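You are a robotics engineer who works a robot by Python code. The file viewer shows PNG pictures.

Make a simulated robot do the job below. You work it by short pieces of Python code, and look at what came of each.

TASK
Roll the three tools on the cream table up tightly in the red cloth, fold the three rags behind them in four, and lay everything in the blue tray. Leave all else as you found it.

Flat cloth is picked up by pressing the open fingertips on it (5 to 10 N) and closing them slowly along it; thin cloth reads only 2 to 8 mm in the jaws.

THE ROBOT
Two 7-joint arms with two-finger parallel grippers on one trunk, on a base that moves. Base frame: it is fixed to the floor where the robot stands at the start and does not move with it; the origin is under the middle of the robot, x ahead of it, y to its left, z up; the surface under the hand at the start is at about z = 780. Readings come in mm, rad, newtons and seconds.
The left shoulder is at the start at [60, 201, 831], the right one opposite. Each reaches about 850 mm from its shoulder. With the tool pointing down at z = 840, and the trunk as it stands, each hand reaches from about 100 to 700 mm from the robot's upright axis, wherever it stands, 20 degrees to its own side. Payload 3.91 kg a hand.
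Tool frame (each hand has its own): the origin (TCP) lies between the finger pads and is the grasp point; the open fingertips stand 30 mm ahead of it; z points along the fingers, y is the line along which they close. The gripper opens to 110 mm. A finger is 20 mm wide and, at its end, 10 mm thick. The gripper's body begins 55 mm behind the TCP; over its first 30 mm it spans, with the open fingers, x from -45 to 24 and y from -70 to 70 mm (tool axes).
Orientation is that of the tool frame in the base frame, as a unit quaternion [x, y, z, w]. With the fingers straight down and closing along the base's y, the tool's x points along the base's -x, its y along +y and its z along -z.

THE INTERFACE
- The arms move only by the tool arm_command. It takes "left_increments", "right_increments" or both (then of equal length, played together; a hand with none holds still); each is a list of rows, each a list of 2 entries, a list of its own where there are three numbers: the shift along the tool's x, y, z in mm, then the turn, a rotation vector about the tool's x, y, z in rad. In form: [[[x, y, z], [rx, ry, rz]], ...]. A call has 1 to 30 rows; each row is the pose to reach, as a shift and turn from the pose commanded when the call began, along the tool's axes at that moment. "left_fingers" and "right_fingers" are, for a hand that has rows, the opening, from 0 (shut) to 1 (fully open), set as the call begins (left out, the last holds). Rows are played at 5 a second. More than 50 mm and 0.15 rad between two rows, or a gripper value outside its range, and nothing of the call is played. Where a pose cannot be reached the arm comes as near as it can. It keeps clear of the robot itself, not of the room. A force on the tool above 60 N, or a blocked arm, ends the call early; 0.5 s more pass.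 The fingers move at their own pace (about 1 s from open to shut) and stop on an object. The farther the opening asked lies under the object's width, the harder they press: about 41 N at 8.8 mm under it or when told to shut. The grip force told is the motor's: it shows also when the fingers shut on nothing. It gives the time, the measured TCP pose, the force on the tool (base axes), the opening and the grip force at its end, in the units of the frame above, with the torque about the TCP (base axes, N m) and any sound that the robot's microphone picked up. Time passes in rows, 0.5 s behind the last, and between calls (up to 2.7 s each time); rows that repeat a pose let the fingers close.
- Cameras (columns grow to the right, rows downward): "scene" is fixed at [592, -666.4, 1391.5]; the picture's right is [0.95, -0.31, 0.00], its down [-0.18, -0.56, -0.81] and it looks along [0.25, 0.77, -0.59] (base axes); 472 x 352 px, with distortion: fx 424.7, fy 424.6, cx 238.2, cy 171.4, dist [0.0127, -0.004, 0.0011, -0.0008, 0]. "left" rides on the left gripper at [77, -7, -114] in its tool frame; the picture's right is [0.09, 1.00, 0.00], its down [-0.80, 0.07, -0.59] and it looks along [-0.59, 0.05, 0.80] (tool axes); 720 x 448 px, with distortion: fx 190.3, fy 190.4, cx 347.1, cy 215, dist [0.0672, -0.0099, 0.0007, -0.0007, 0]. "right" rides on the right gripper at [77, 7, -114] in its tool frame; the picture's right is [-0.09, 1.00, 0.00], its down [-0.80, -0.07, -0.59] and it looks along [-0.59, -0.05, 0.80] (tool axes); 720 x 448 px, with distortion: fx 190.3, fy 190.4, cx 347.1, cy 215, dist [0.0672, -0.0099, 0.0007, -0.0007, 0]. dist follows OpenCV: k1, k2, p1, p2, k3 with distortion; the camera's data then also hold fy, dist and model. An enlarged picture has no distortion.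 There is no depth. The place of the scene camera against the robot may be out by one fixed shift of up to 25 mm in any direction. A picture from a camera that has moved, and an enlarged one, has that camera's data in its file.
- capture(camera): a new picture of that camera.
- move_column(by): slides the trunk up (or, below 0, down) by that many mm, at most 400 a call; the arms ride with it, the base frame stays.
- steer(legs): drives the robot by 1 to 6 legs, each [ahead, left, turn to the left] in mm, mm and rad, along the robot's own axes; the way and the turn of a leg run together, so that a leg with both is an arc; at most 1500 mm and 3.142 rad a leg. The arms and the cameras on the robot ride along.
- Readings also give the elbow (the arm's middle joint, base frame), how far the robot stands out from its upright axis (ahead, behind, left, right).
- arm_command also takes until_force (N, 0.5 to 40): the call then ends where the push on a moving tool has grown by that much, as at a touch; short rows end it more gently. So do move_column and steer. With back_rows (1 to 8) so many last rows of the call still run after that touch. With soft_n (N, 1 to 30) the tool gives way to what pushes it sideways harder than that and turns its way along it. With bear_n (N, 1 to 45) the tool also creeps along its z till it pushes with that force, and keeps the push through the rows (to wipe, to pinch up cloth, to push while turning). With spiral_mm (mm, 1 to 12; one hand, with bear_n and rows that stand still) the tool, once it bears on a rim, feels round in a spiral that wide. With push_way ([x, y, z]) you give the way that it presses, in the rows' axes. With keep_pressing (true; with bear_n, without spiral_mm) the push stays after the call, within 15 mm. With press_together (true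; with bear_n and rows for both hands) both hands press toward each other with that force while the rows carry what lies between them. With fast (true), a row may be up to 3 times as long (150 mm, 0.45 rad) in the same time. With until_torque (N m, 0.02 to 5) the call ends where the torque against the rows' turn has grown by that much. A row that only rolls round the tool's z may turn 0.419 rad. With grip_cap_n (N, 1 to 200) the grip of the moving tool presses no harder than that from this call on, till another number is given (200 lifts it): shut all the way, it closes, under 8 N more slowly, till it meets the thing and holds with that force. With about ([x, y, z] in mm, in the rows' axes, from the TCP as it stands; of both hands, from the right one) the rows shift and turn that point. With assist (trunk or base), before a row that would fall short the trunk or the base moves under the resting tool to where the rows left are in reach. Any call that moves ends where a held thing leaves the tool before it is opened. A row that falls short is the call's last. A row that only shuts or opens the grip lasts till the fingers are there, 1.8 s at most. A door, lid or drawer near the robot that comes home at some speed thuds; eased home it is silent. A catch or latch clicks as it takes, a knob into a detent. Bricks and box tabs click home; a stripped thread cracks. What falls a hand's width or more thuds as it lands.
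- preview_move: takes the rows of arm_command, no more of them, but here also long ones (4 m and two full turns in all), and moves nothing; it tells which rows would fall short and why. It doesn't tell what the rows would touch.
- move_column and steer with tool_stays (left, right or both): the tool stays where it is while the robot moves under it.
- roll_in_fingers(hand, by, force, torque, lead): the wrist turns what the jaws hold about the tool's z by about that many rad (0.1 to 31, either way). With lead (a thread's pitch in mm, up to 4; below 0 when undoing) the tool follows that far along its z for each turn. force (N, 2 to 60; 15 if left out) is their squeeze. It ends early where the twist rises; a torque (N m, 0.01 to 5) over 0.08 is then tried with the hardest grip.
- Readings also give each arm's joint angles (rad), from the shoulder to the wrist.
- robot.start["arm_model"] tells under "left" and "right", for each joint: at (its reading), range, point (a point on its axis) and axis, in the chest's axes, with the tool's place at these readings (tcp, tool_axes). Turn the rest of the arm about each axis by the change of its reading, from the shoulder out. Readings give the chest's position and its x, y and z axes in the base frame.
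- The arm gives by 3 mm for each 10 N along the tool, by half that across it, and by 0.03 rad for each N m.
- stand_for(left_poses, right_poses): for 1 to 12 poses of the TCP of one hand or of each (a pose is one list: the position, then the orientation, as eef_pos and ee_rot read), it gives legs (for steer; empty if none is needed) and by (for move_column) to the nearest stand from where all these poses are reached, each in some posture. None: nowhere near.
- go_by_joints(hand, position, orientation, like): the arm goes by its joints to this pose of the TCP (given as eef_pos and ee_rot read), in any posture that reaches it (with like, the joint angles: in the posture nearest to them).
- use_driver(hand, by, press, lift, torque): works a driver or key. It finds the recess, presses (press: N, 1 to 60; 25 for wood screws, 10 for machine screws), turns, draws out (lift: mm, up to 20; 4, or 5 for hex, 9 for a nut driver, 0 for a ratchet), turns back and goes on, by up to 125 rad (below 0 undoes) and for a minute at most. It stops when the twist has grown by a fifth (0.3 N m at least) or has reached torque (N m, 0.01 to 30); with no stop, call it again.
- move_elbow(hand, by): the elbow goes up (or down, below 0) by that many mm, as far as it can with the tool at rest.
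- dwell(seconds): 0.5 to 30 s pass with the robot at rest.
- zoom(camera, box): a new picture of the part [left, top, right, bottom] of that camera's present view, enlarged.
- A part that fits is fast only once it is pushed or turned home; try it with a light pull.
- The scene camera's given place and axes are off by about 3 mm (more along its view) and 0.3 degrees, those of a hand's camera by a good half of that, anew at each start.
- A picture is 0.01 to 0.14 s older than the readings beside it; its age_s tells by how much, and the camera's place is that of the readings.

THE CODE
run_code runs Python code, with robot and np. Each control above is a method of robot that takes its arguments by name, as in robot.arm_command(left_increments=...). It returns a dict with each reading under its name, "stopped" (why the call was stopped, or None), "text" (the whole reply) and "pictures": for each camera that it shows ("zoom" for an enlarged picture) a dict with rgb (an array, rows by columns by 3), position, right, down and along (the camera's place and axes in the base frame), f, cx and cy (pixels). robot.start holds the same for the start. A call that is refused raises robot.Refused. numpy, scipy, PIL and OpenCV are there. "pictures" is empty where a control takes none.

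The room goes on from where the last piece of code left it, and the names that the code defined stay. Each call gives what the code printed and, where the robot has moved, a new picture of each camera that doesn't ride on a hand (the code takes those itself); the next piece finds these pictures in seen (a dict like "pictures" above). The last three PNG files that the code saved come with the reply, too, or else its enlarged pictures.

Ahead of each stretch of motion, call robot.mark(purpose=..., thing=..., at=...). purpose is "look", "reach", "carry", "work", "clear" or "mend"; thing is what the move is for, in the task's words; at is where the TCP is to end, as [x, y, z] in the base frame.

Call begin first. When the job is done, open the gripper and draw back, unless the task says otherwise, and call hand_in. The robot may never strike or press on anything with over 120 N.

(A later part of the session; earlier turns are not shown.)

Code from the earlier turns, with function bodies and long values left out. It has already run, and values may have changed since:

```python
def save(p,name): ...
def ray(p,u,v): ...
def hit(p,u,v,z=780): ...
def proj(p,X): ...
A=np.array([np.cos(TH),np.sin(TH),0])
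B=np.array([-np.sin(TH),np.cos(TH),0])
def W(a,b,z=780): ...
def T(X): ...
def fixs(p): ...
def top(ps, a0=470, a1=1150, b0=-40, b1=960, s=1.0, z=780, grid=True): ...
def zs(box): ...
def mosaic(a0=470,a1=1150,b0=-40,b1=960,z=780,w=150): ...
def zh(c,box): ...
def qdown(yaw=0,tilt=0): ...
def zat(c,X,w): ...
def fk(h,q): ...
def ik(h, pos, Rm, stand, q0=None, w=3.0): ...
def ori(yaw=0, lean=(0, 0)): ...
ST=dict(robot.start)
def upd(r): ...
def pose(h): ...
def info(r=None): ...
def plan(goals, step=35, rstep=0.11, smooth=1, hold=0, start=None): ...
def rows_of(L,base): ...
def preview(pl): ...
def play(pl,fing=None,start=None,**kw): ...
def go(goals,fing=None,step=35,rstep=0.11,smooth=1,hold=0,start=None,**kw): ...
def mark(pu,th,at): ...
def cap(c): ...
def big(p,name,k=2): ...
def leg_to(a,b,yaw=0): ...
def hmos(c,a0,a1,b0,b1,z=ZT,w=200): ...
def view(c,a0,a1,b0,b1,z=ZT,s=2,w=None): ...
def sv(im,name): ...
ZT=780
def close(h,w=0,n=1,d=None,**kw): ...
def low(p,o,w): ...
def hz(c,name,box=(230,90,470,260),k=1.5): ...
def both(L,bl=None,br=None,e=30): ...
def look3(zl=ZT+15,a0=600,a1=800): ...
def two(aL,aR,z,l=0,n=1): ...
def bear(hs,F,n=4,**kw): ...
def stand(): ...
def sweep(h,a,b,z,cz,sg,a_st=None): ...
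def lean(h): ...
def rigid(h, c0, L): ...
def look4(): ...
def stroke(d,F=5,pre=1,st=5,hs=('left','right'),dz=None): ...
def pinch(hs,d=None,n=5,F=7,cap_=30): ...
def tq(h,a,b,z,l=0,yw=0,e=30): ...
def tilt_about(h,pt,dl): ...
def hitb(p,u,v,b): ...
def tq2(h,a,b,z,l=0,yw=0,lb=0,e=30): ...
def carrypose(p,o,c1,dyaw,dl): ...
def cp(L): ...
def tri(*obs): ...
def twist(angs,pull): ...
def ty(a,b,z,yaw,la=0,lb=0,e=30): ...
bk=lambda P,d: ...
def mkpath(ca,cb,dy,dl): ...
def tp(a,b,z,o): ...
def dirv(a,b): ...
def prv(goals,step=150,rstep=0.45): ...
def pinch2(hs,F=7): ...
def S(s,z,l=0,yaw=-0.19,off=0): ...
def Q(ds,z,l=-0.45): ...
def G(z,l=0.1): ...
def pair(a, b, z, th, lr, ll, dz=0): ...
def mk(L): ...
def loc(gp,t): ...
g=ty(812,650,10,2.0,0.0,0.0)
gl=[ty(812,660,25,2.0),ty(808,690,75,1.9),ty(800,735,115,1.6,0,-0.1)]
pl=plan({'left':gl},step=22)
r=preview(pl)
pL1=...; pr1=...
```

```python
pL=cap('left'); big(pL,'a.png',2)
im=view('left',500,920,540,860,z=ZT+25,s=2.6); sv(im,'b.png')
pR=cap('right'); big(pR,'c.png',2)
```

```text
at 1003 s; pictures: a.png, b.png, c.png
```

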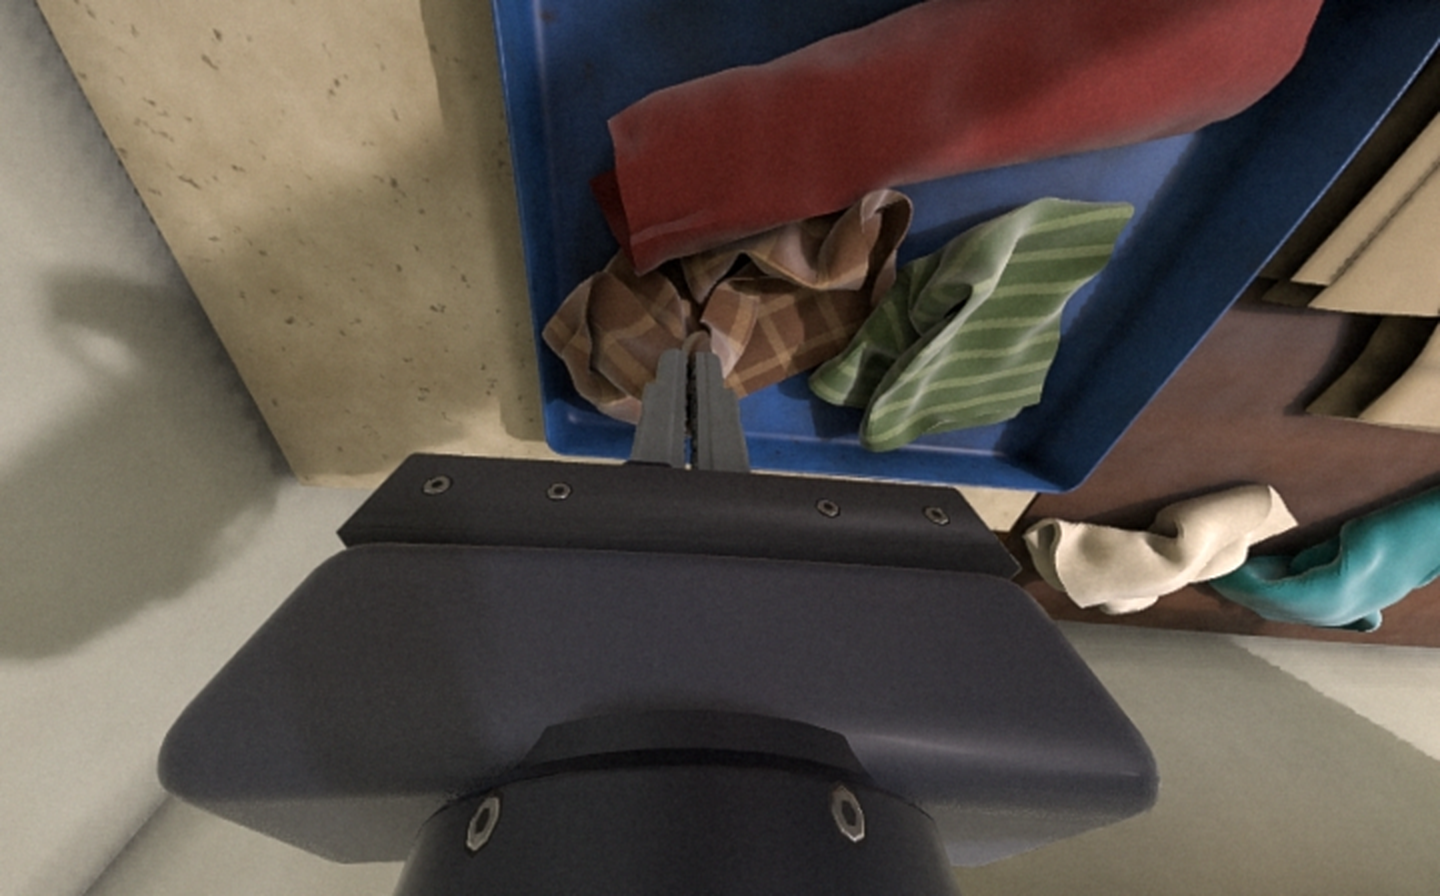

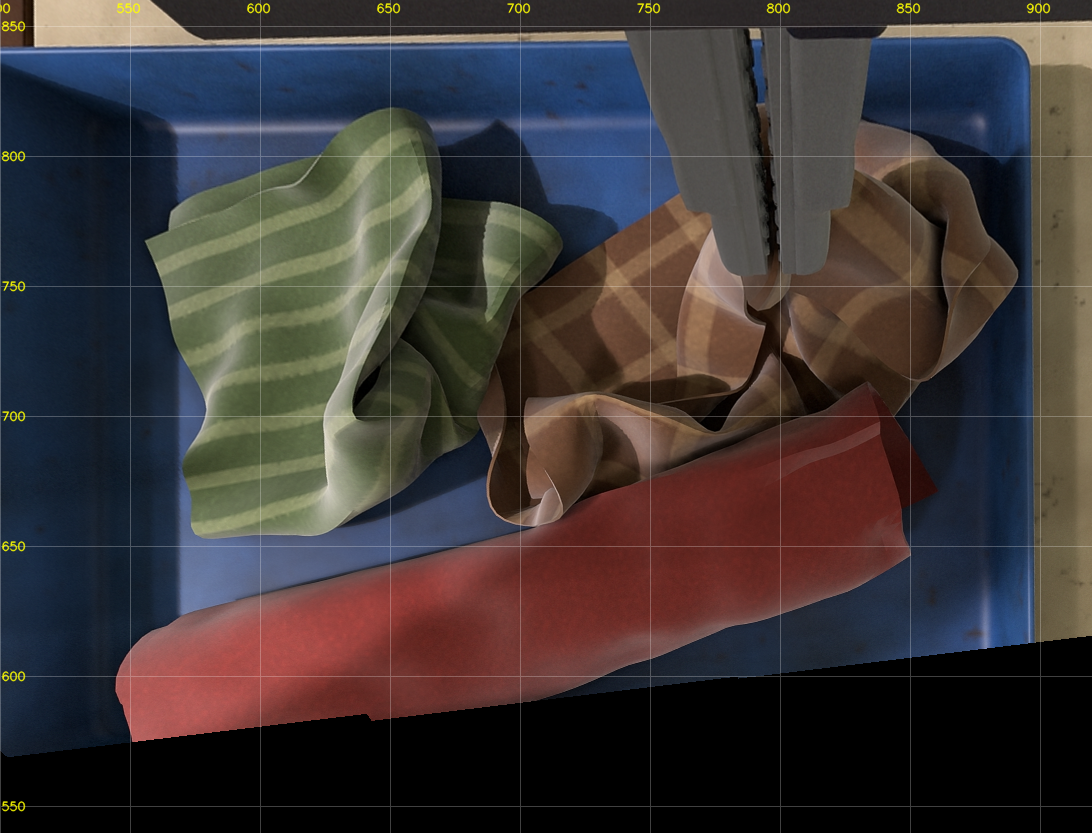

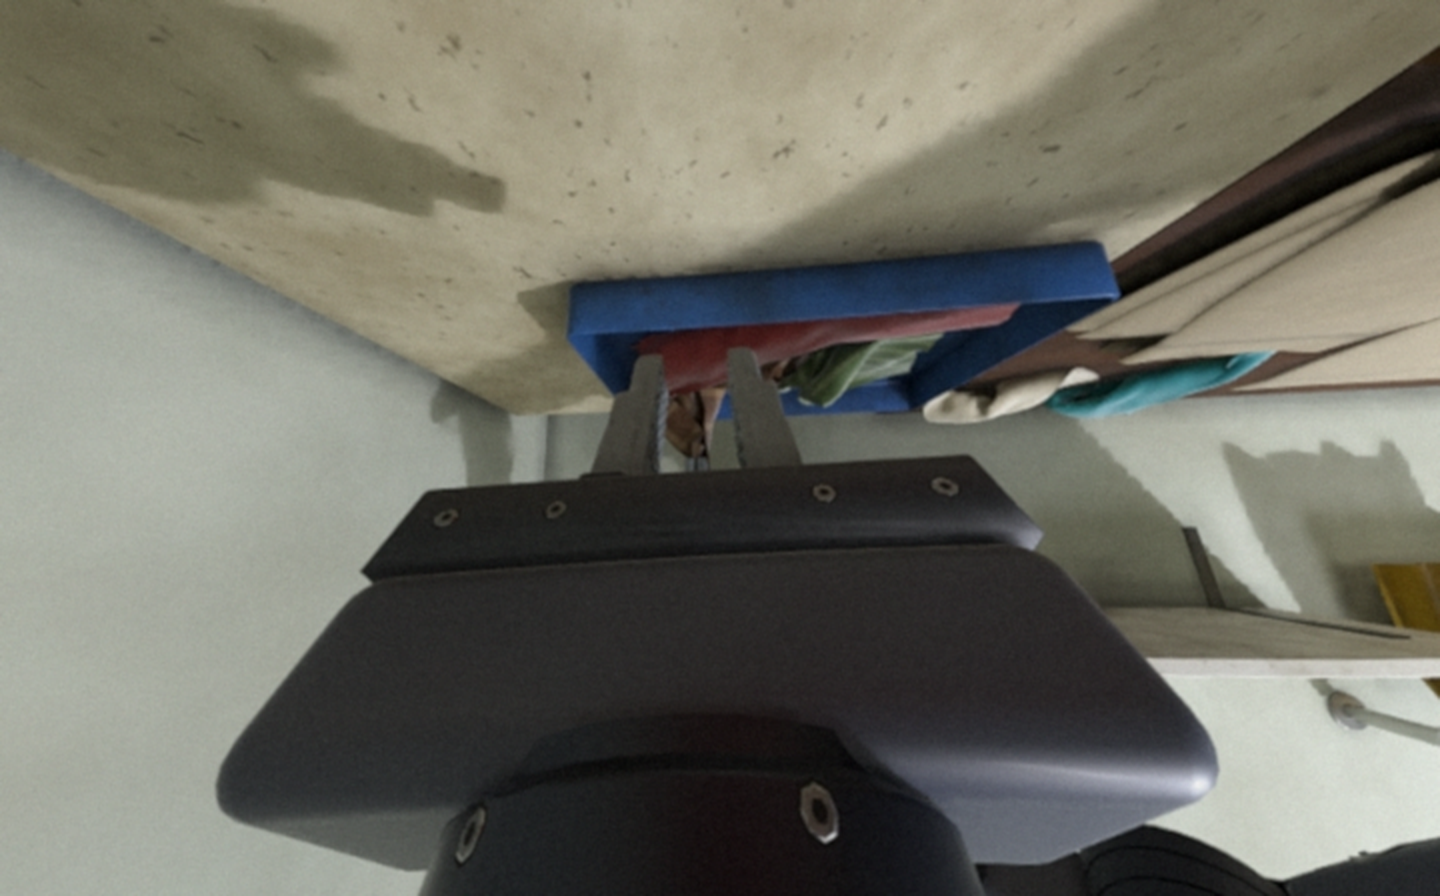

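```python
gl=[ty(815,790,125,1.5,0.1,0.05),ty(850,845,110,1.4,0.3,0.25),ty(880,878,80,1.3,0.5,0.42)]
pl=plan({'left':gl},step=24)
r=preview(pl)
if 'every row' in r['text']:
    mark('mend','brown rag',gl[-1][0]); play(pl); info()
    pL=cap('left'); big(pL,'a.png',2)
    pr1=zh('right',[280,140,430,235]); big(pr1,'c.png',2)
    ps1=zs([190,60,310,150]); big(ps1,'b.png',2)
```

```text
preview: every row is in reach
["left joints allow a turn about the tool's z of: [4.014, -2.793]", 'stops so far: 1']
t=1005.7 stop=None
 left: [865.4 866.8 884.4] z[ 0.47  0.39 -0.79] x[-0.13 -0.85 -0.51] F[-0.5 -0.1  0.2] w=2.1 g=22.8 q=[ 0.48  0.97 -0.14  0.85 -0.32  0.49  0.78]
 right: [790.  451.  923.1] z[-0.    0.64 -0.77] x[ 0.03 -0.76 -0.64] F[0.1 0.8 1.8] w=25.6 g=0.2 q=[-0.25  1.13  0.46  1.22 -0.22  0.62 -0.92]
at 1006 s; pictures: scene, a.png, c.png, b.png
```

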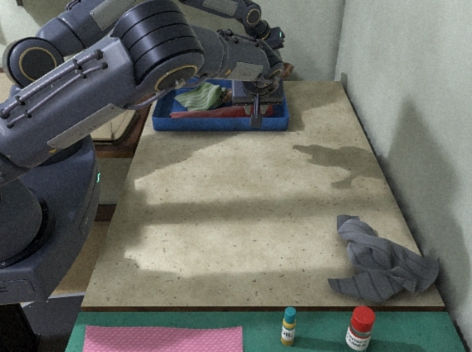

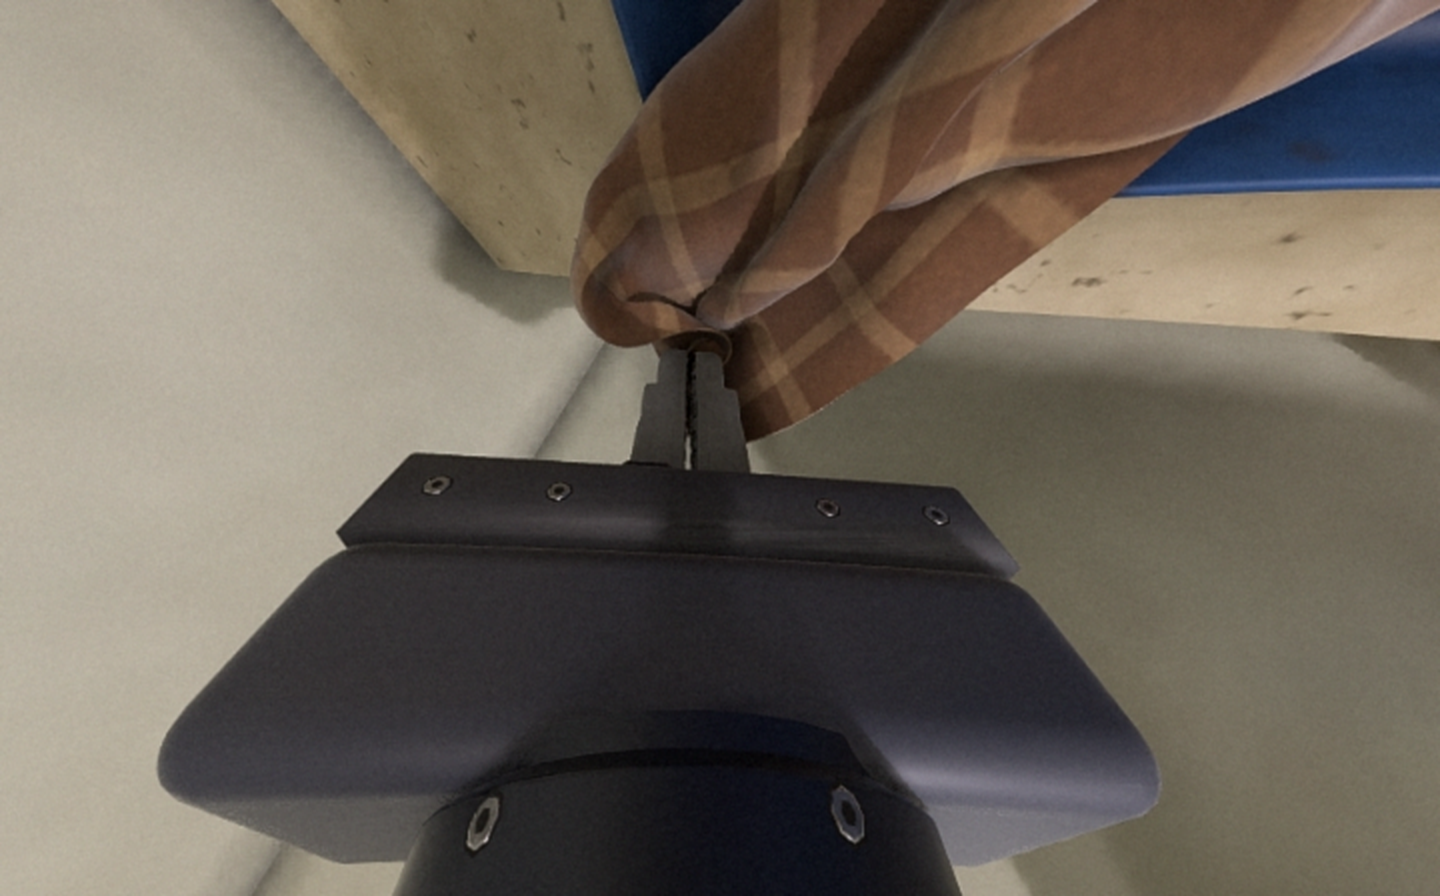

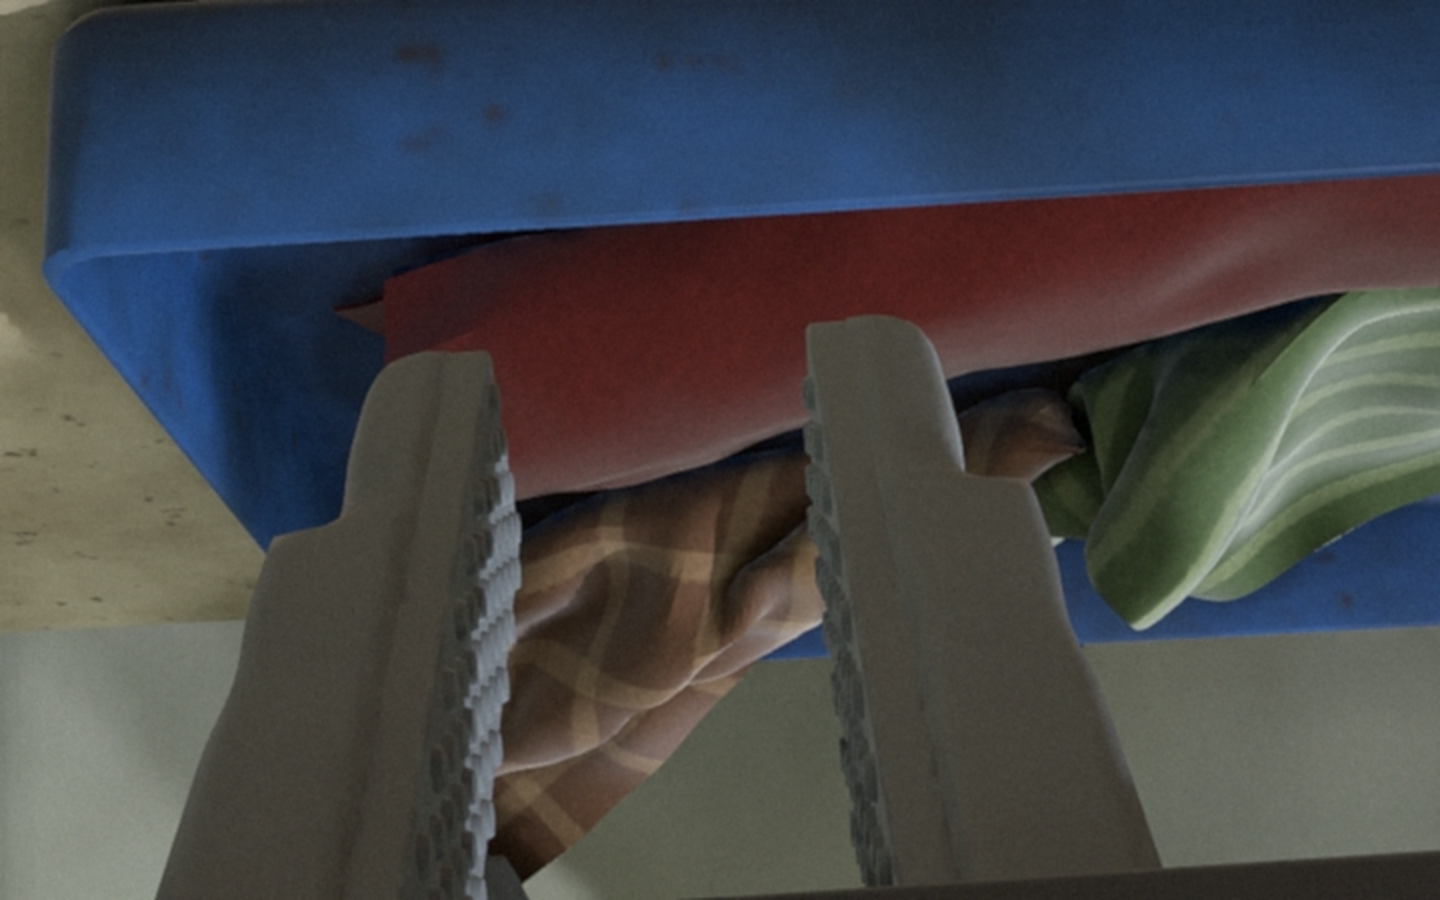

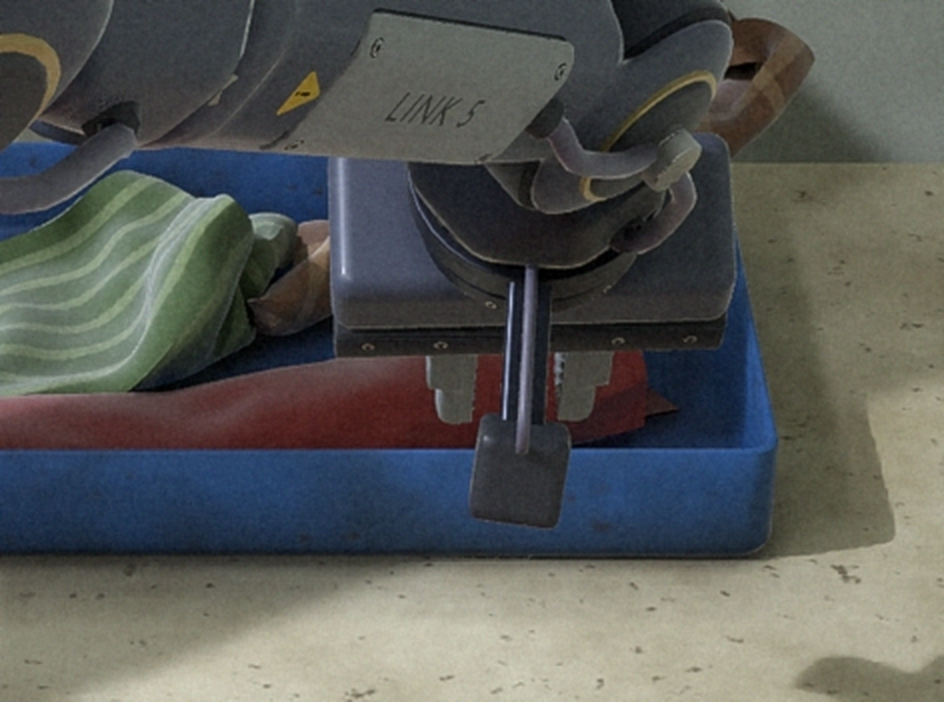

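```python
gl=[ty(850,830,150,1.3,0.3,0.25),ty(810,740,220,1.3,0.1,0.05),ty(790,660,250,1.3,0,0)]
gr=[ty(785,450,140,1.6,0,0.8),ty(780,450,165,1.6,0,0.95),ty(780,460,190,1.6,0,1.1)]
pl=plan({'left':gl,'right':gr},step=32)
r=preview(pl)
if 'every row' in r['text']:
    mark('mend','brown rag',gl[-1][0]); play(pl); info()
    pL=cap('left'); big(pL,'a.png',2)
    pR=cap('right'); big(pR,'c.png',2)
    ps1=zs([170,0,330,120]); big(ps1,'b.png',2)
```

```text
preview: every row is in reach
["left joints allow a turn about the tool's z of: [4.189, -2.269]", "right joints allow a turn about the tool's z of: [5.061, -2.443]", 'stops so far: 1']
t=1008.5 stop=None
 left: [ 791.6  659.8 1060.6] z[-0.01 -0.   -1.  ] x[-0.27 -0.96  0.  ] F[-0.1  0.5  0. ] w=2.1 g=21.7 q=[ 0.16  0.66 -0.08  0.88 -0.29  1.53  0.96]
 right: [780.3 433.2 983.6] z[ 0.    0.89 -0.45] x[ 0.03 -0.45 -0.89] F[-0.2  1.1  2.3] w=25.6 g=0.0 q=[ 0.09  1.13  0.84  1.45 -0.12  0.39 -1.19]
at 1009 s; pictures: scene, a.png, c.png, b.png
```

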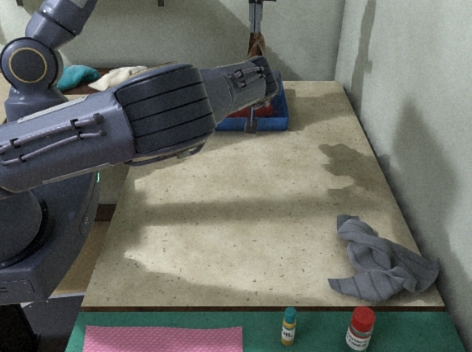

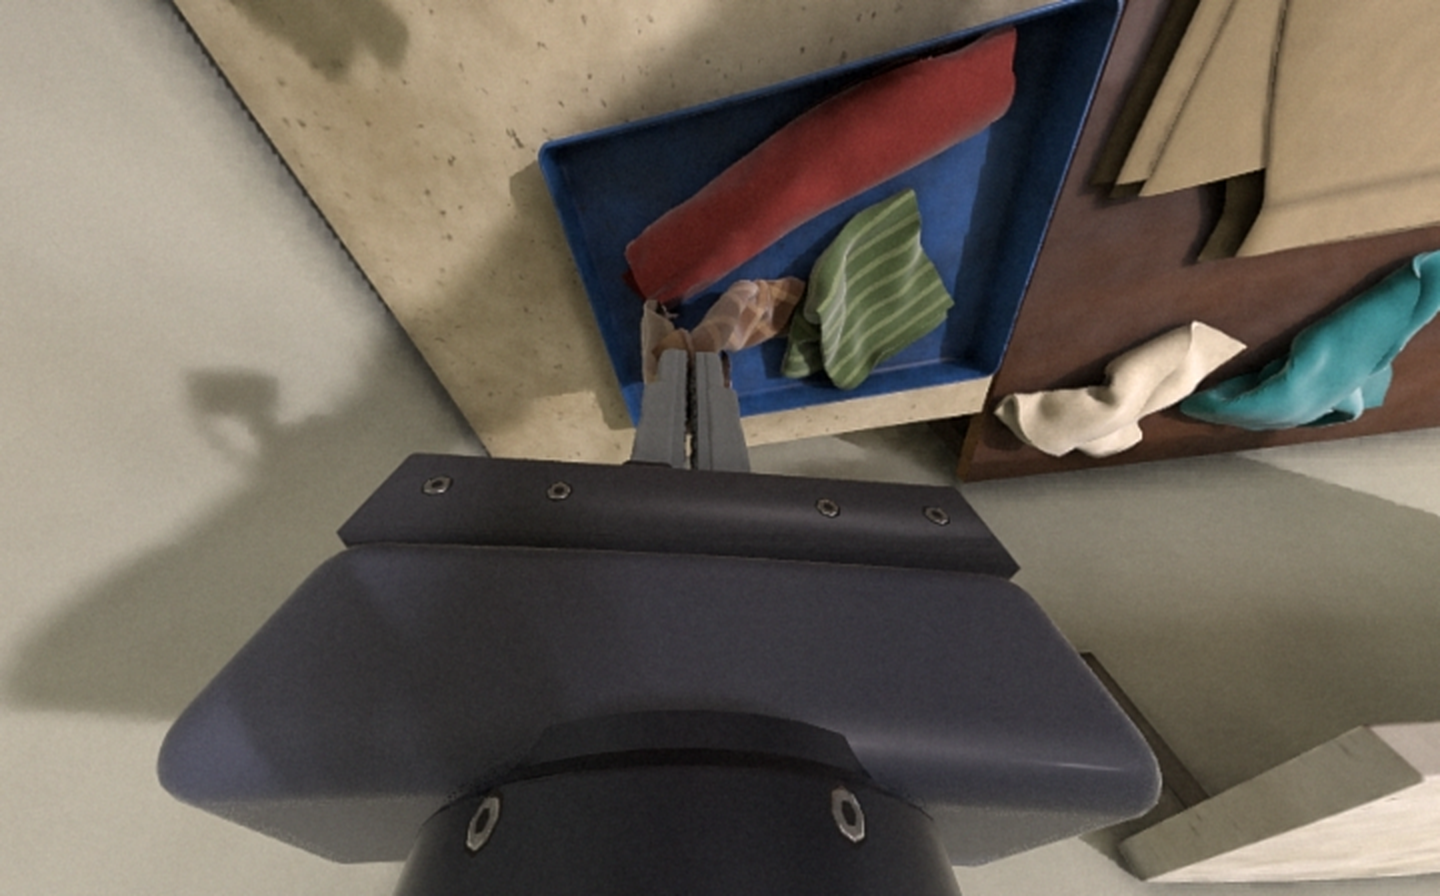

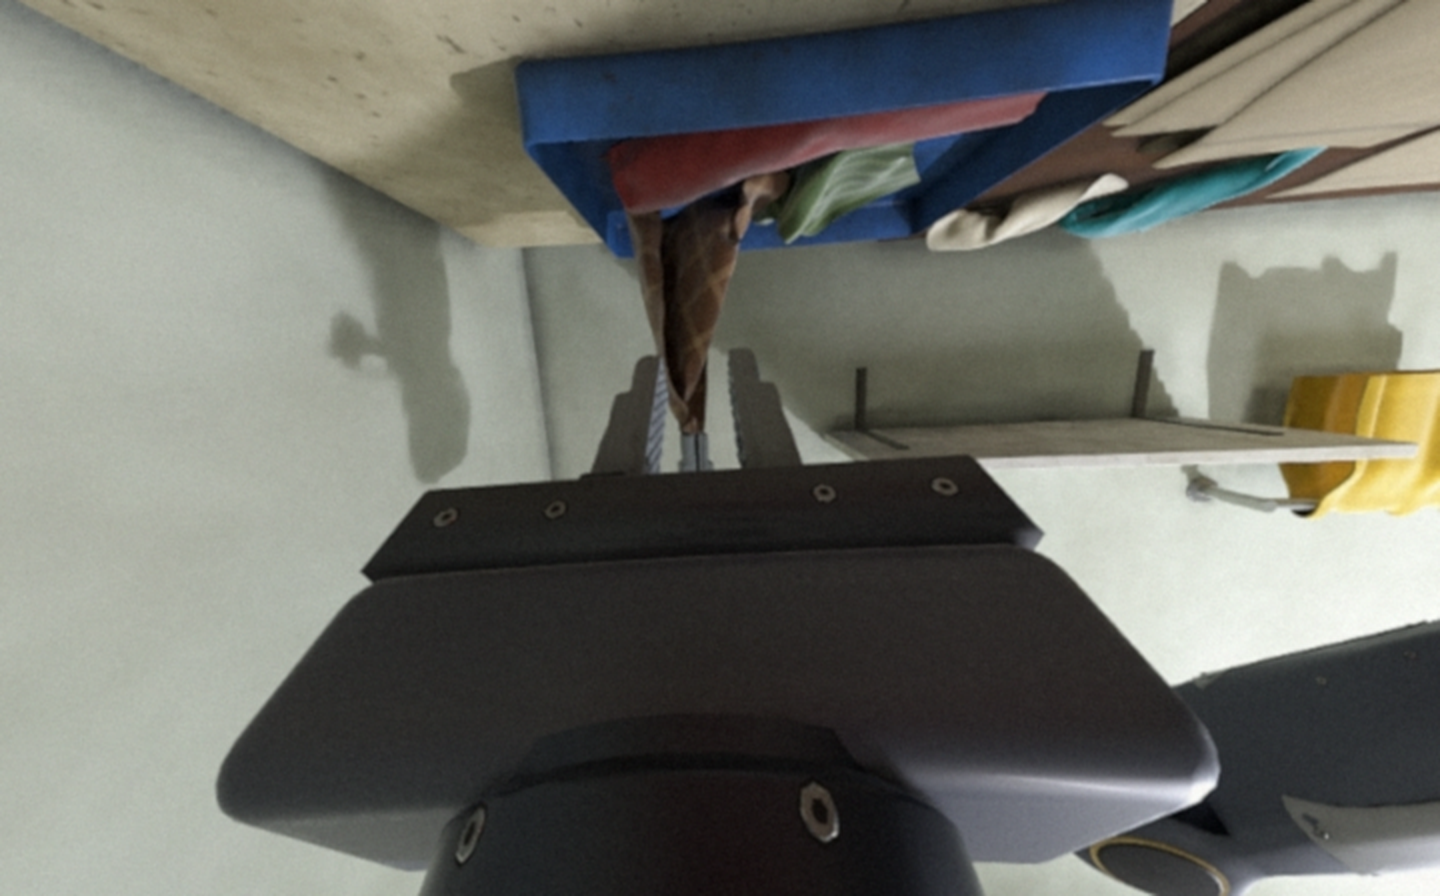

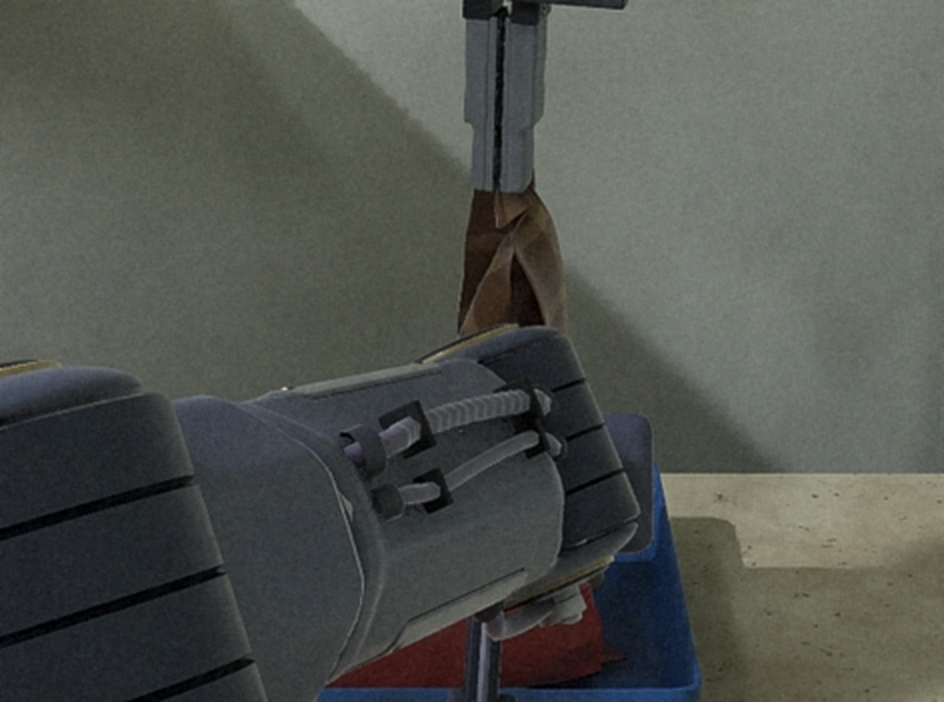

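```python
pr1=zh('right',[270,70,440,230]); big(pr1,'a.png',2)
pr2=zh('right',[315,165,380,225]); big(pr2,'b.png',2)
pL1=zh('left',[300,85,490,205]); big(pL1,'c.png',2)
```

```text
at 1009 s; pictures: a.png, b.png, c.png
```

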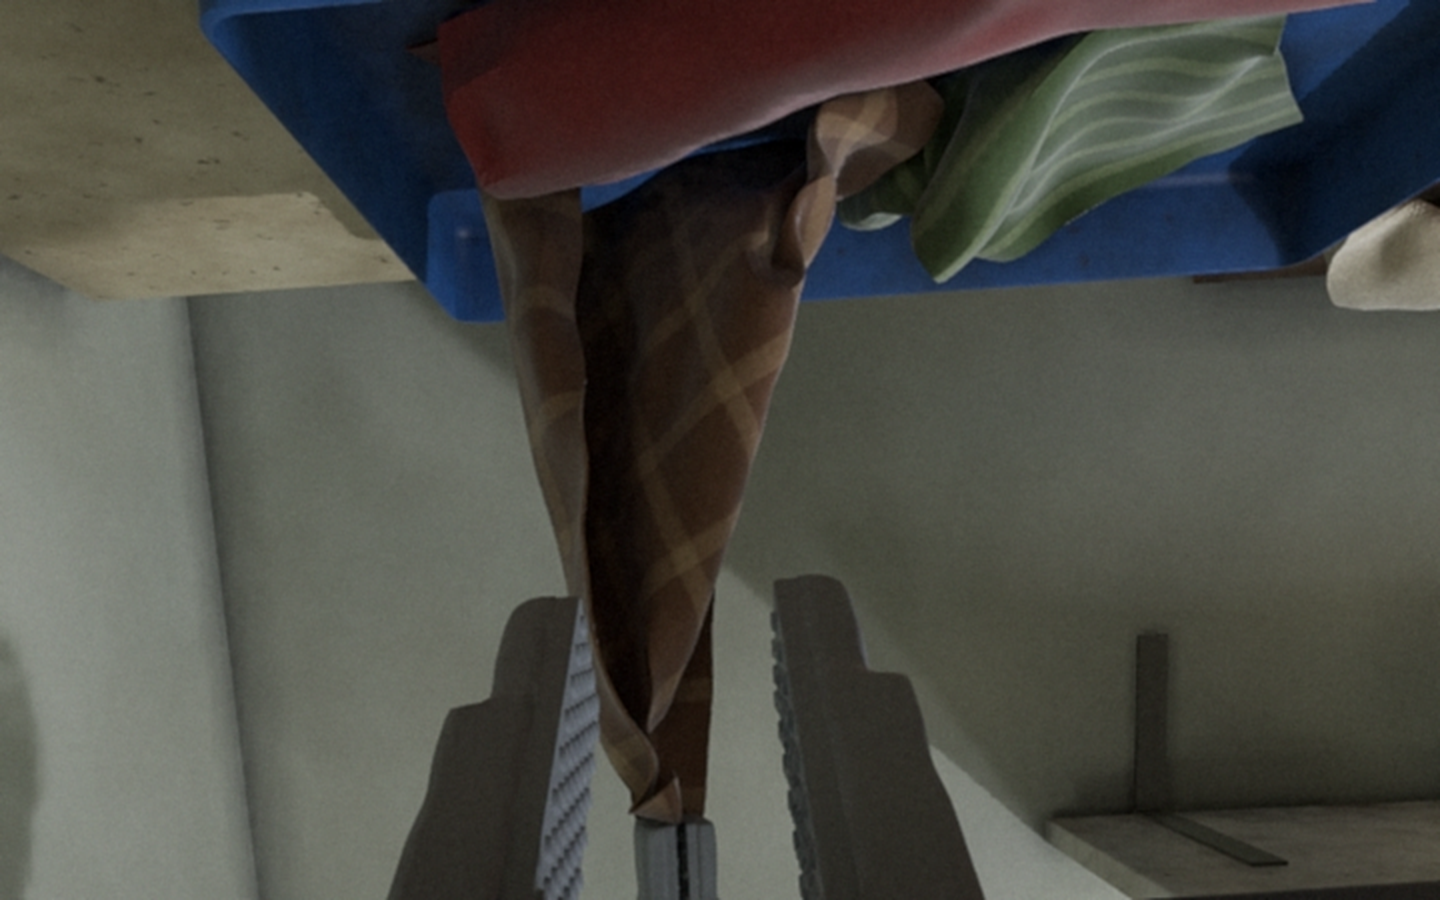

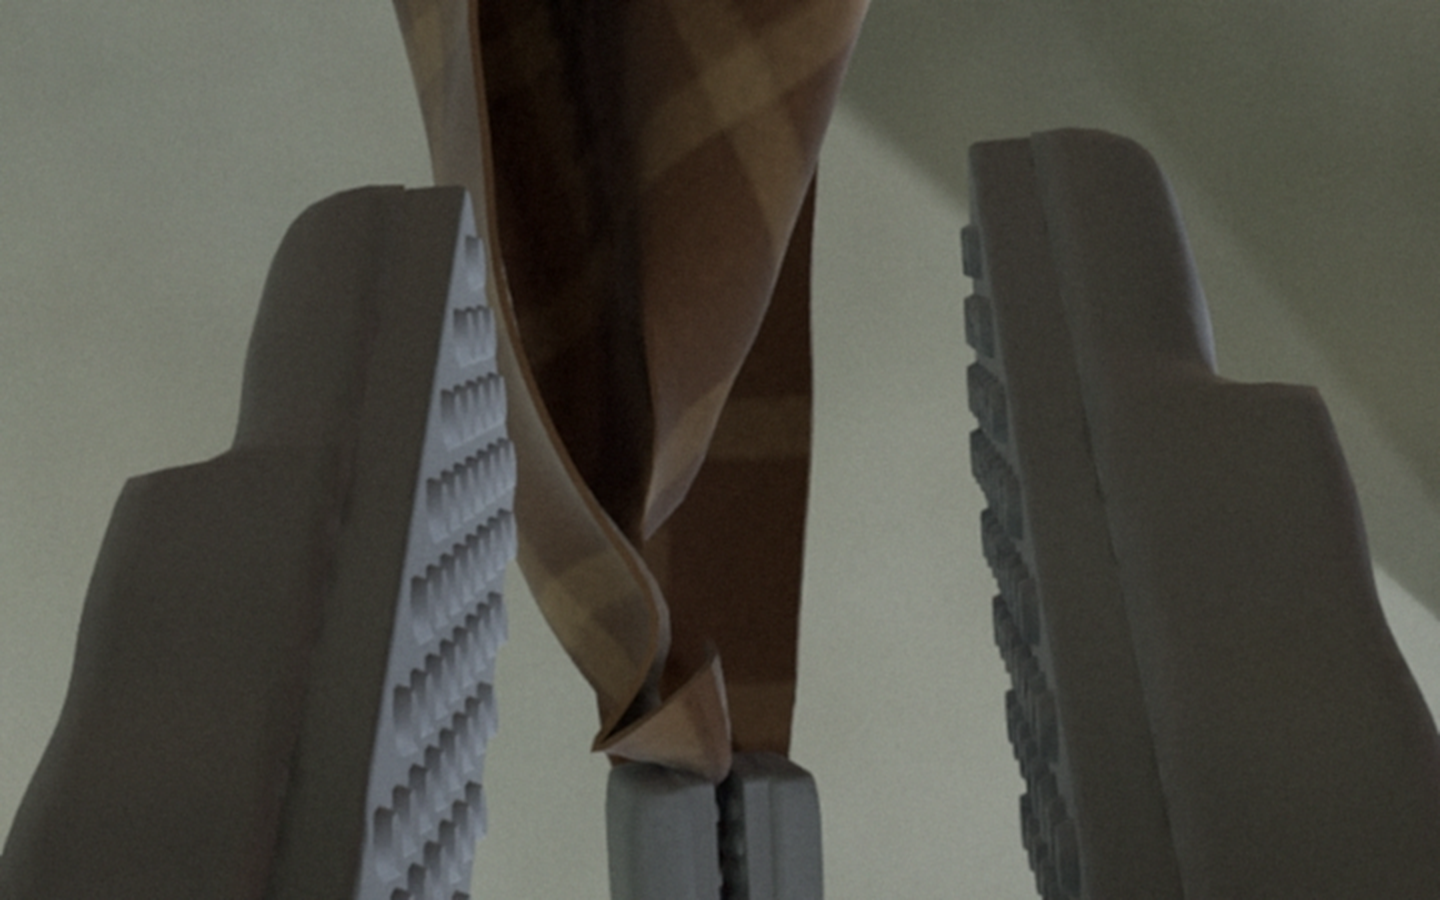

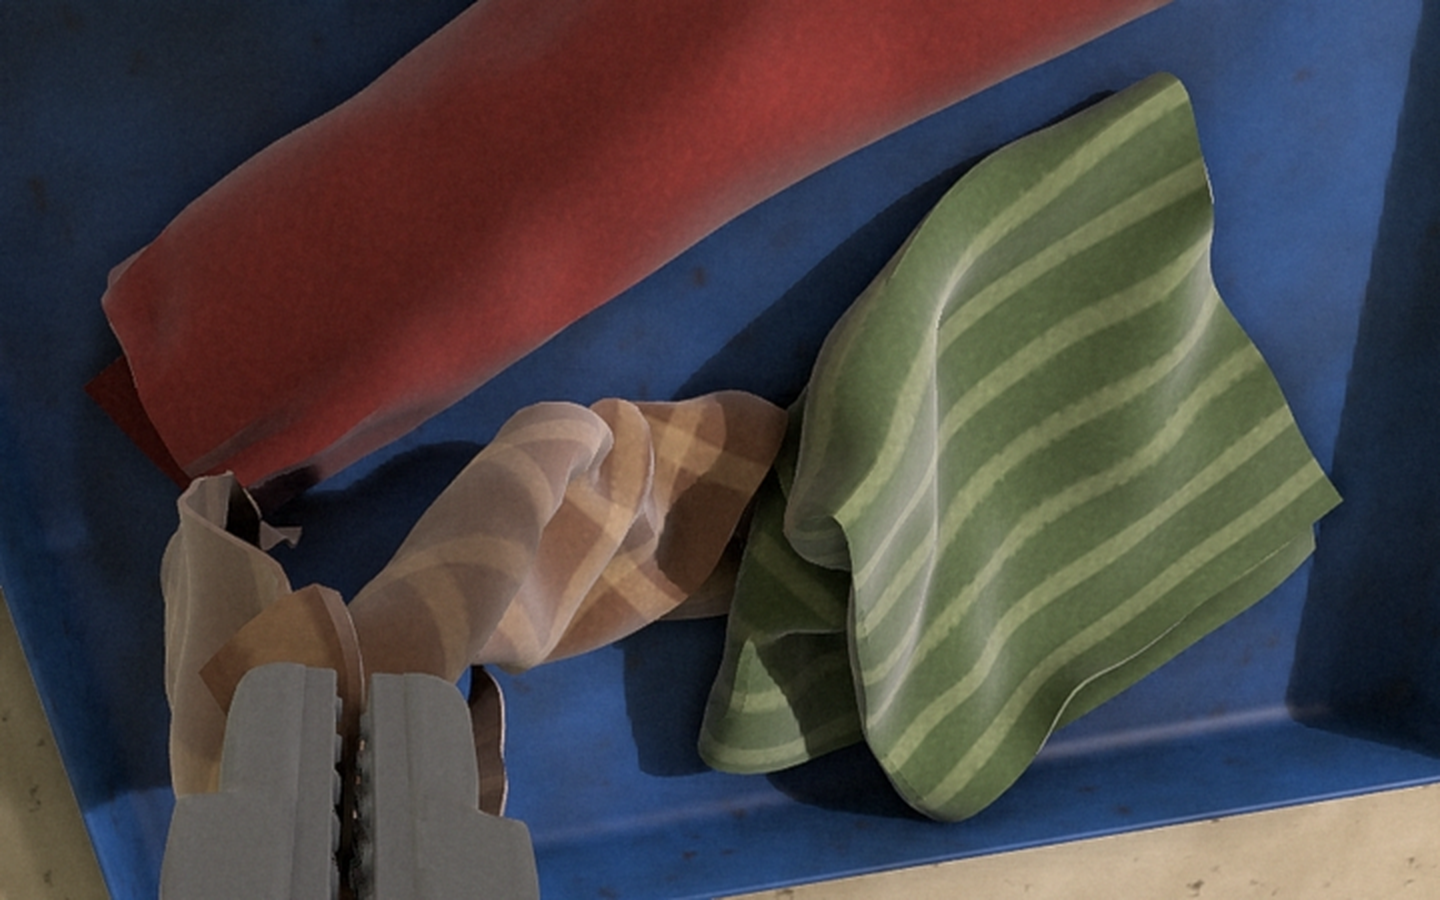

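```python
g=ty(797,676,214,1.57,0,1.2)
pl=plan({'right':[bk(g,70),g]},step=30)
r=preview(pl)
if 'every row' in r['text']:
    mark('mend','brown rag',g[0]); play(pl,fing={'right':54}); info()
    pr2=zh('right',[270,110,430,240]); big(pr2,'b.png',2)
```

```text
preview: every row is in reach
["right joints allow a turn about the tool's z of: [4.363, -2.094]", 'stops so far: 1']
t=1011.7 stop=None
 left: [ 791.5  660.3 1060.6] z[-0.01 -0.   -1.  ] x[-0.27 -0.96  0.  ] F[0.  0.3 0. ] w=2.1 g=21.9 q=[ 0.16  0.65 -0.08  0.88 -0.29  1.53  0.96]
 right: [ 796.3  648.2 1004.2] z[-0.01  0.93 -0.37] x[-0.   -0.37 -0.93] F[-0.4  0.8  2.9] w=53.8 g=0.1 q=[-0.48  1.55  0.8   0.53 -0.1   0.61 -1.11]
at 1012 s; pictures: scene, b.png
```

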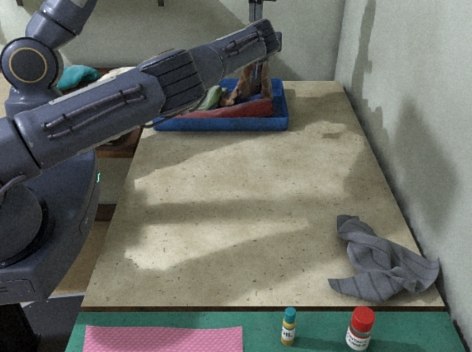

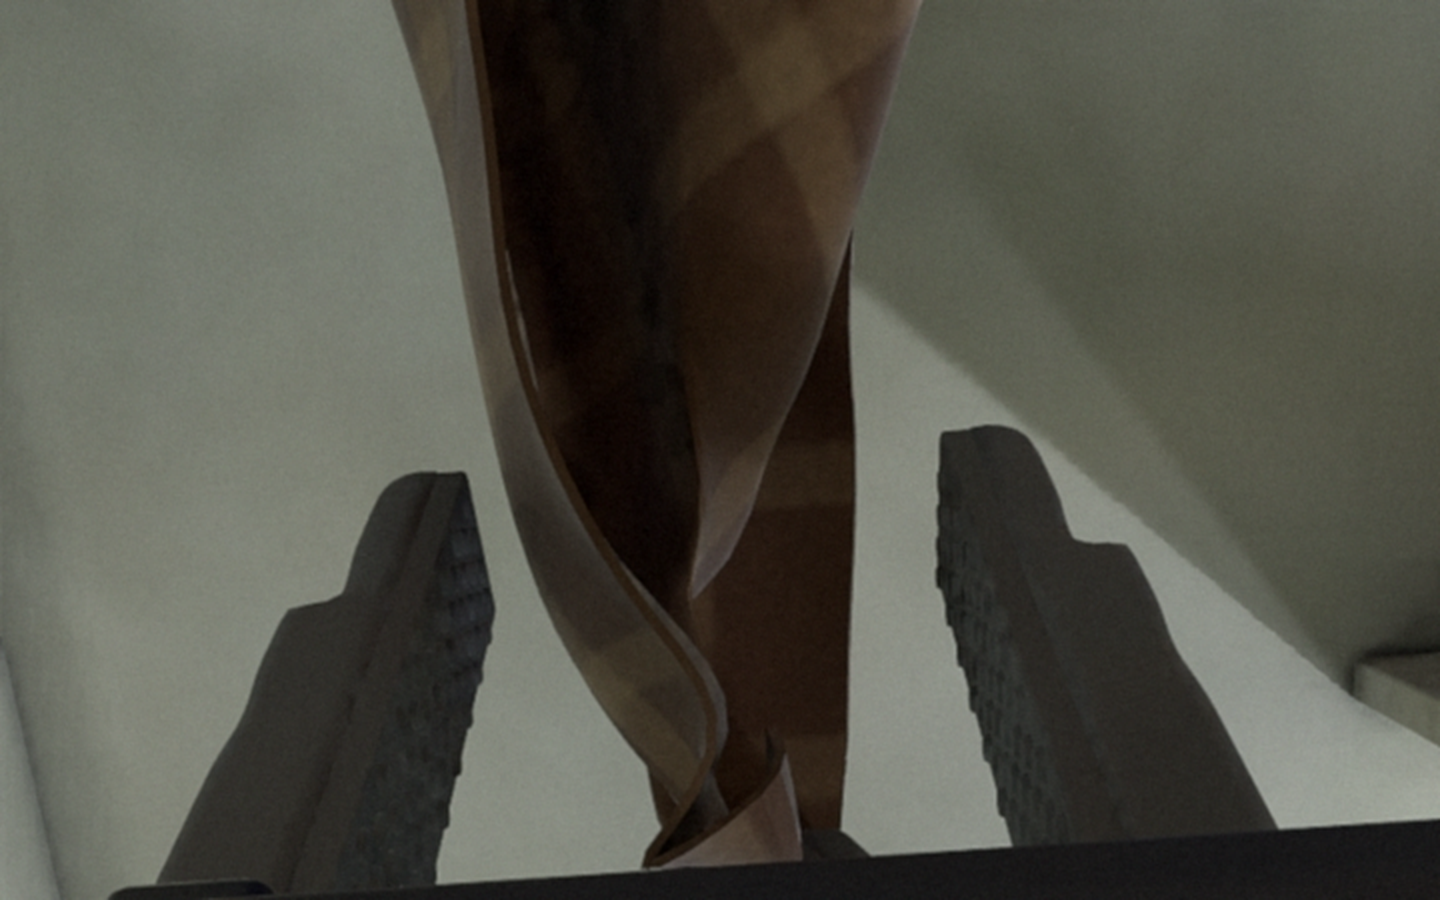

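```python
mark('mend','brown rag',pose('right')[0])
close('right',0,n=5,grip_cap_n=25); info()
if ST['right_grip_width']>1.5:
    close('left',20,n=2)
    gl=[ty(788,665,290,1.3),ty(720,700,270,0.9),ty(620,700,150,0.2)]
    gr=[ty(797,672,214,1.57,0,1.2),ty(810,620,215,1.57,0,1.1),ty(825,560,200,1.57,0,1.0)]
    pl=plan({'left':gl,'right':gr},step=35)
    r=preview(pl)
    if 'every row' in r['text']:
        mark('mend','green rag',gl[-1][0]); play(pl,fing={'left':46}); info()
        pL=cap('left'); big(pL,'a.png',2)
        im=view('left',520,780,580,850,z=ZT+20,s=3.5); sv(im,'b.png')
        ps1=zs([140,55,290,150]); big(ps1,'c.png',2)
```

```text
t=1014.6 stop=None
 left: [ 791.6  660.3 1060.7] z[-0. -0. -1.] x[-0.27 -0.96  0.  ] F[-0.2  0.4  0.1] w=2.1 g=22.1 q=[ 0.16  0.66 -0.08  0.88 -0.29  1.53  0.96]
 right: [ 796.7  648.1 1003.9] z[-0.    0.93 -0.36] x[-0.   -0.36 -0.93] F[-0.1  0.8  2.5] w=2.3 g=25.1 q=[-0.48  1.55  0.81  0.53 -0.1   0.6  -1.11]
preview: every row is in reach
["left joints allow a turn about the tool's z of: [2.967, -4.363]", "right joints allow a turn about the tool's z of: [4.538, -2.269]", 'stops so far: 1']
t=1019.2 stop=None
 left: [619.6 699.4 959.6] z[ 0.  0. -1.] x[-0.98 -0.2  -0.  ] F[0.1 0.1 0.7] w=46.2 g=0.0 q=[ 0.52  0.31  0.01  1.65 -0.36  1.03 -0.27]
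 right: [824.5 534.5 997.2] z[ 0.    0.84 -0.54] x[ 0.   -0.54 -0.84] F[-0.2  0.9  2. ] w=2.3 g=24.8 q=[-0.28  1.29  0.67  0.88 -0.14  0.65 -1.01]
at 1020 s; pictures: scene, a.png, b.png, c.png
```

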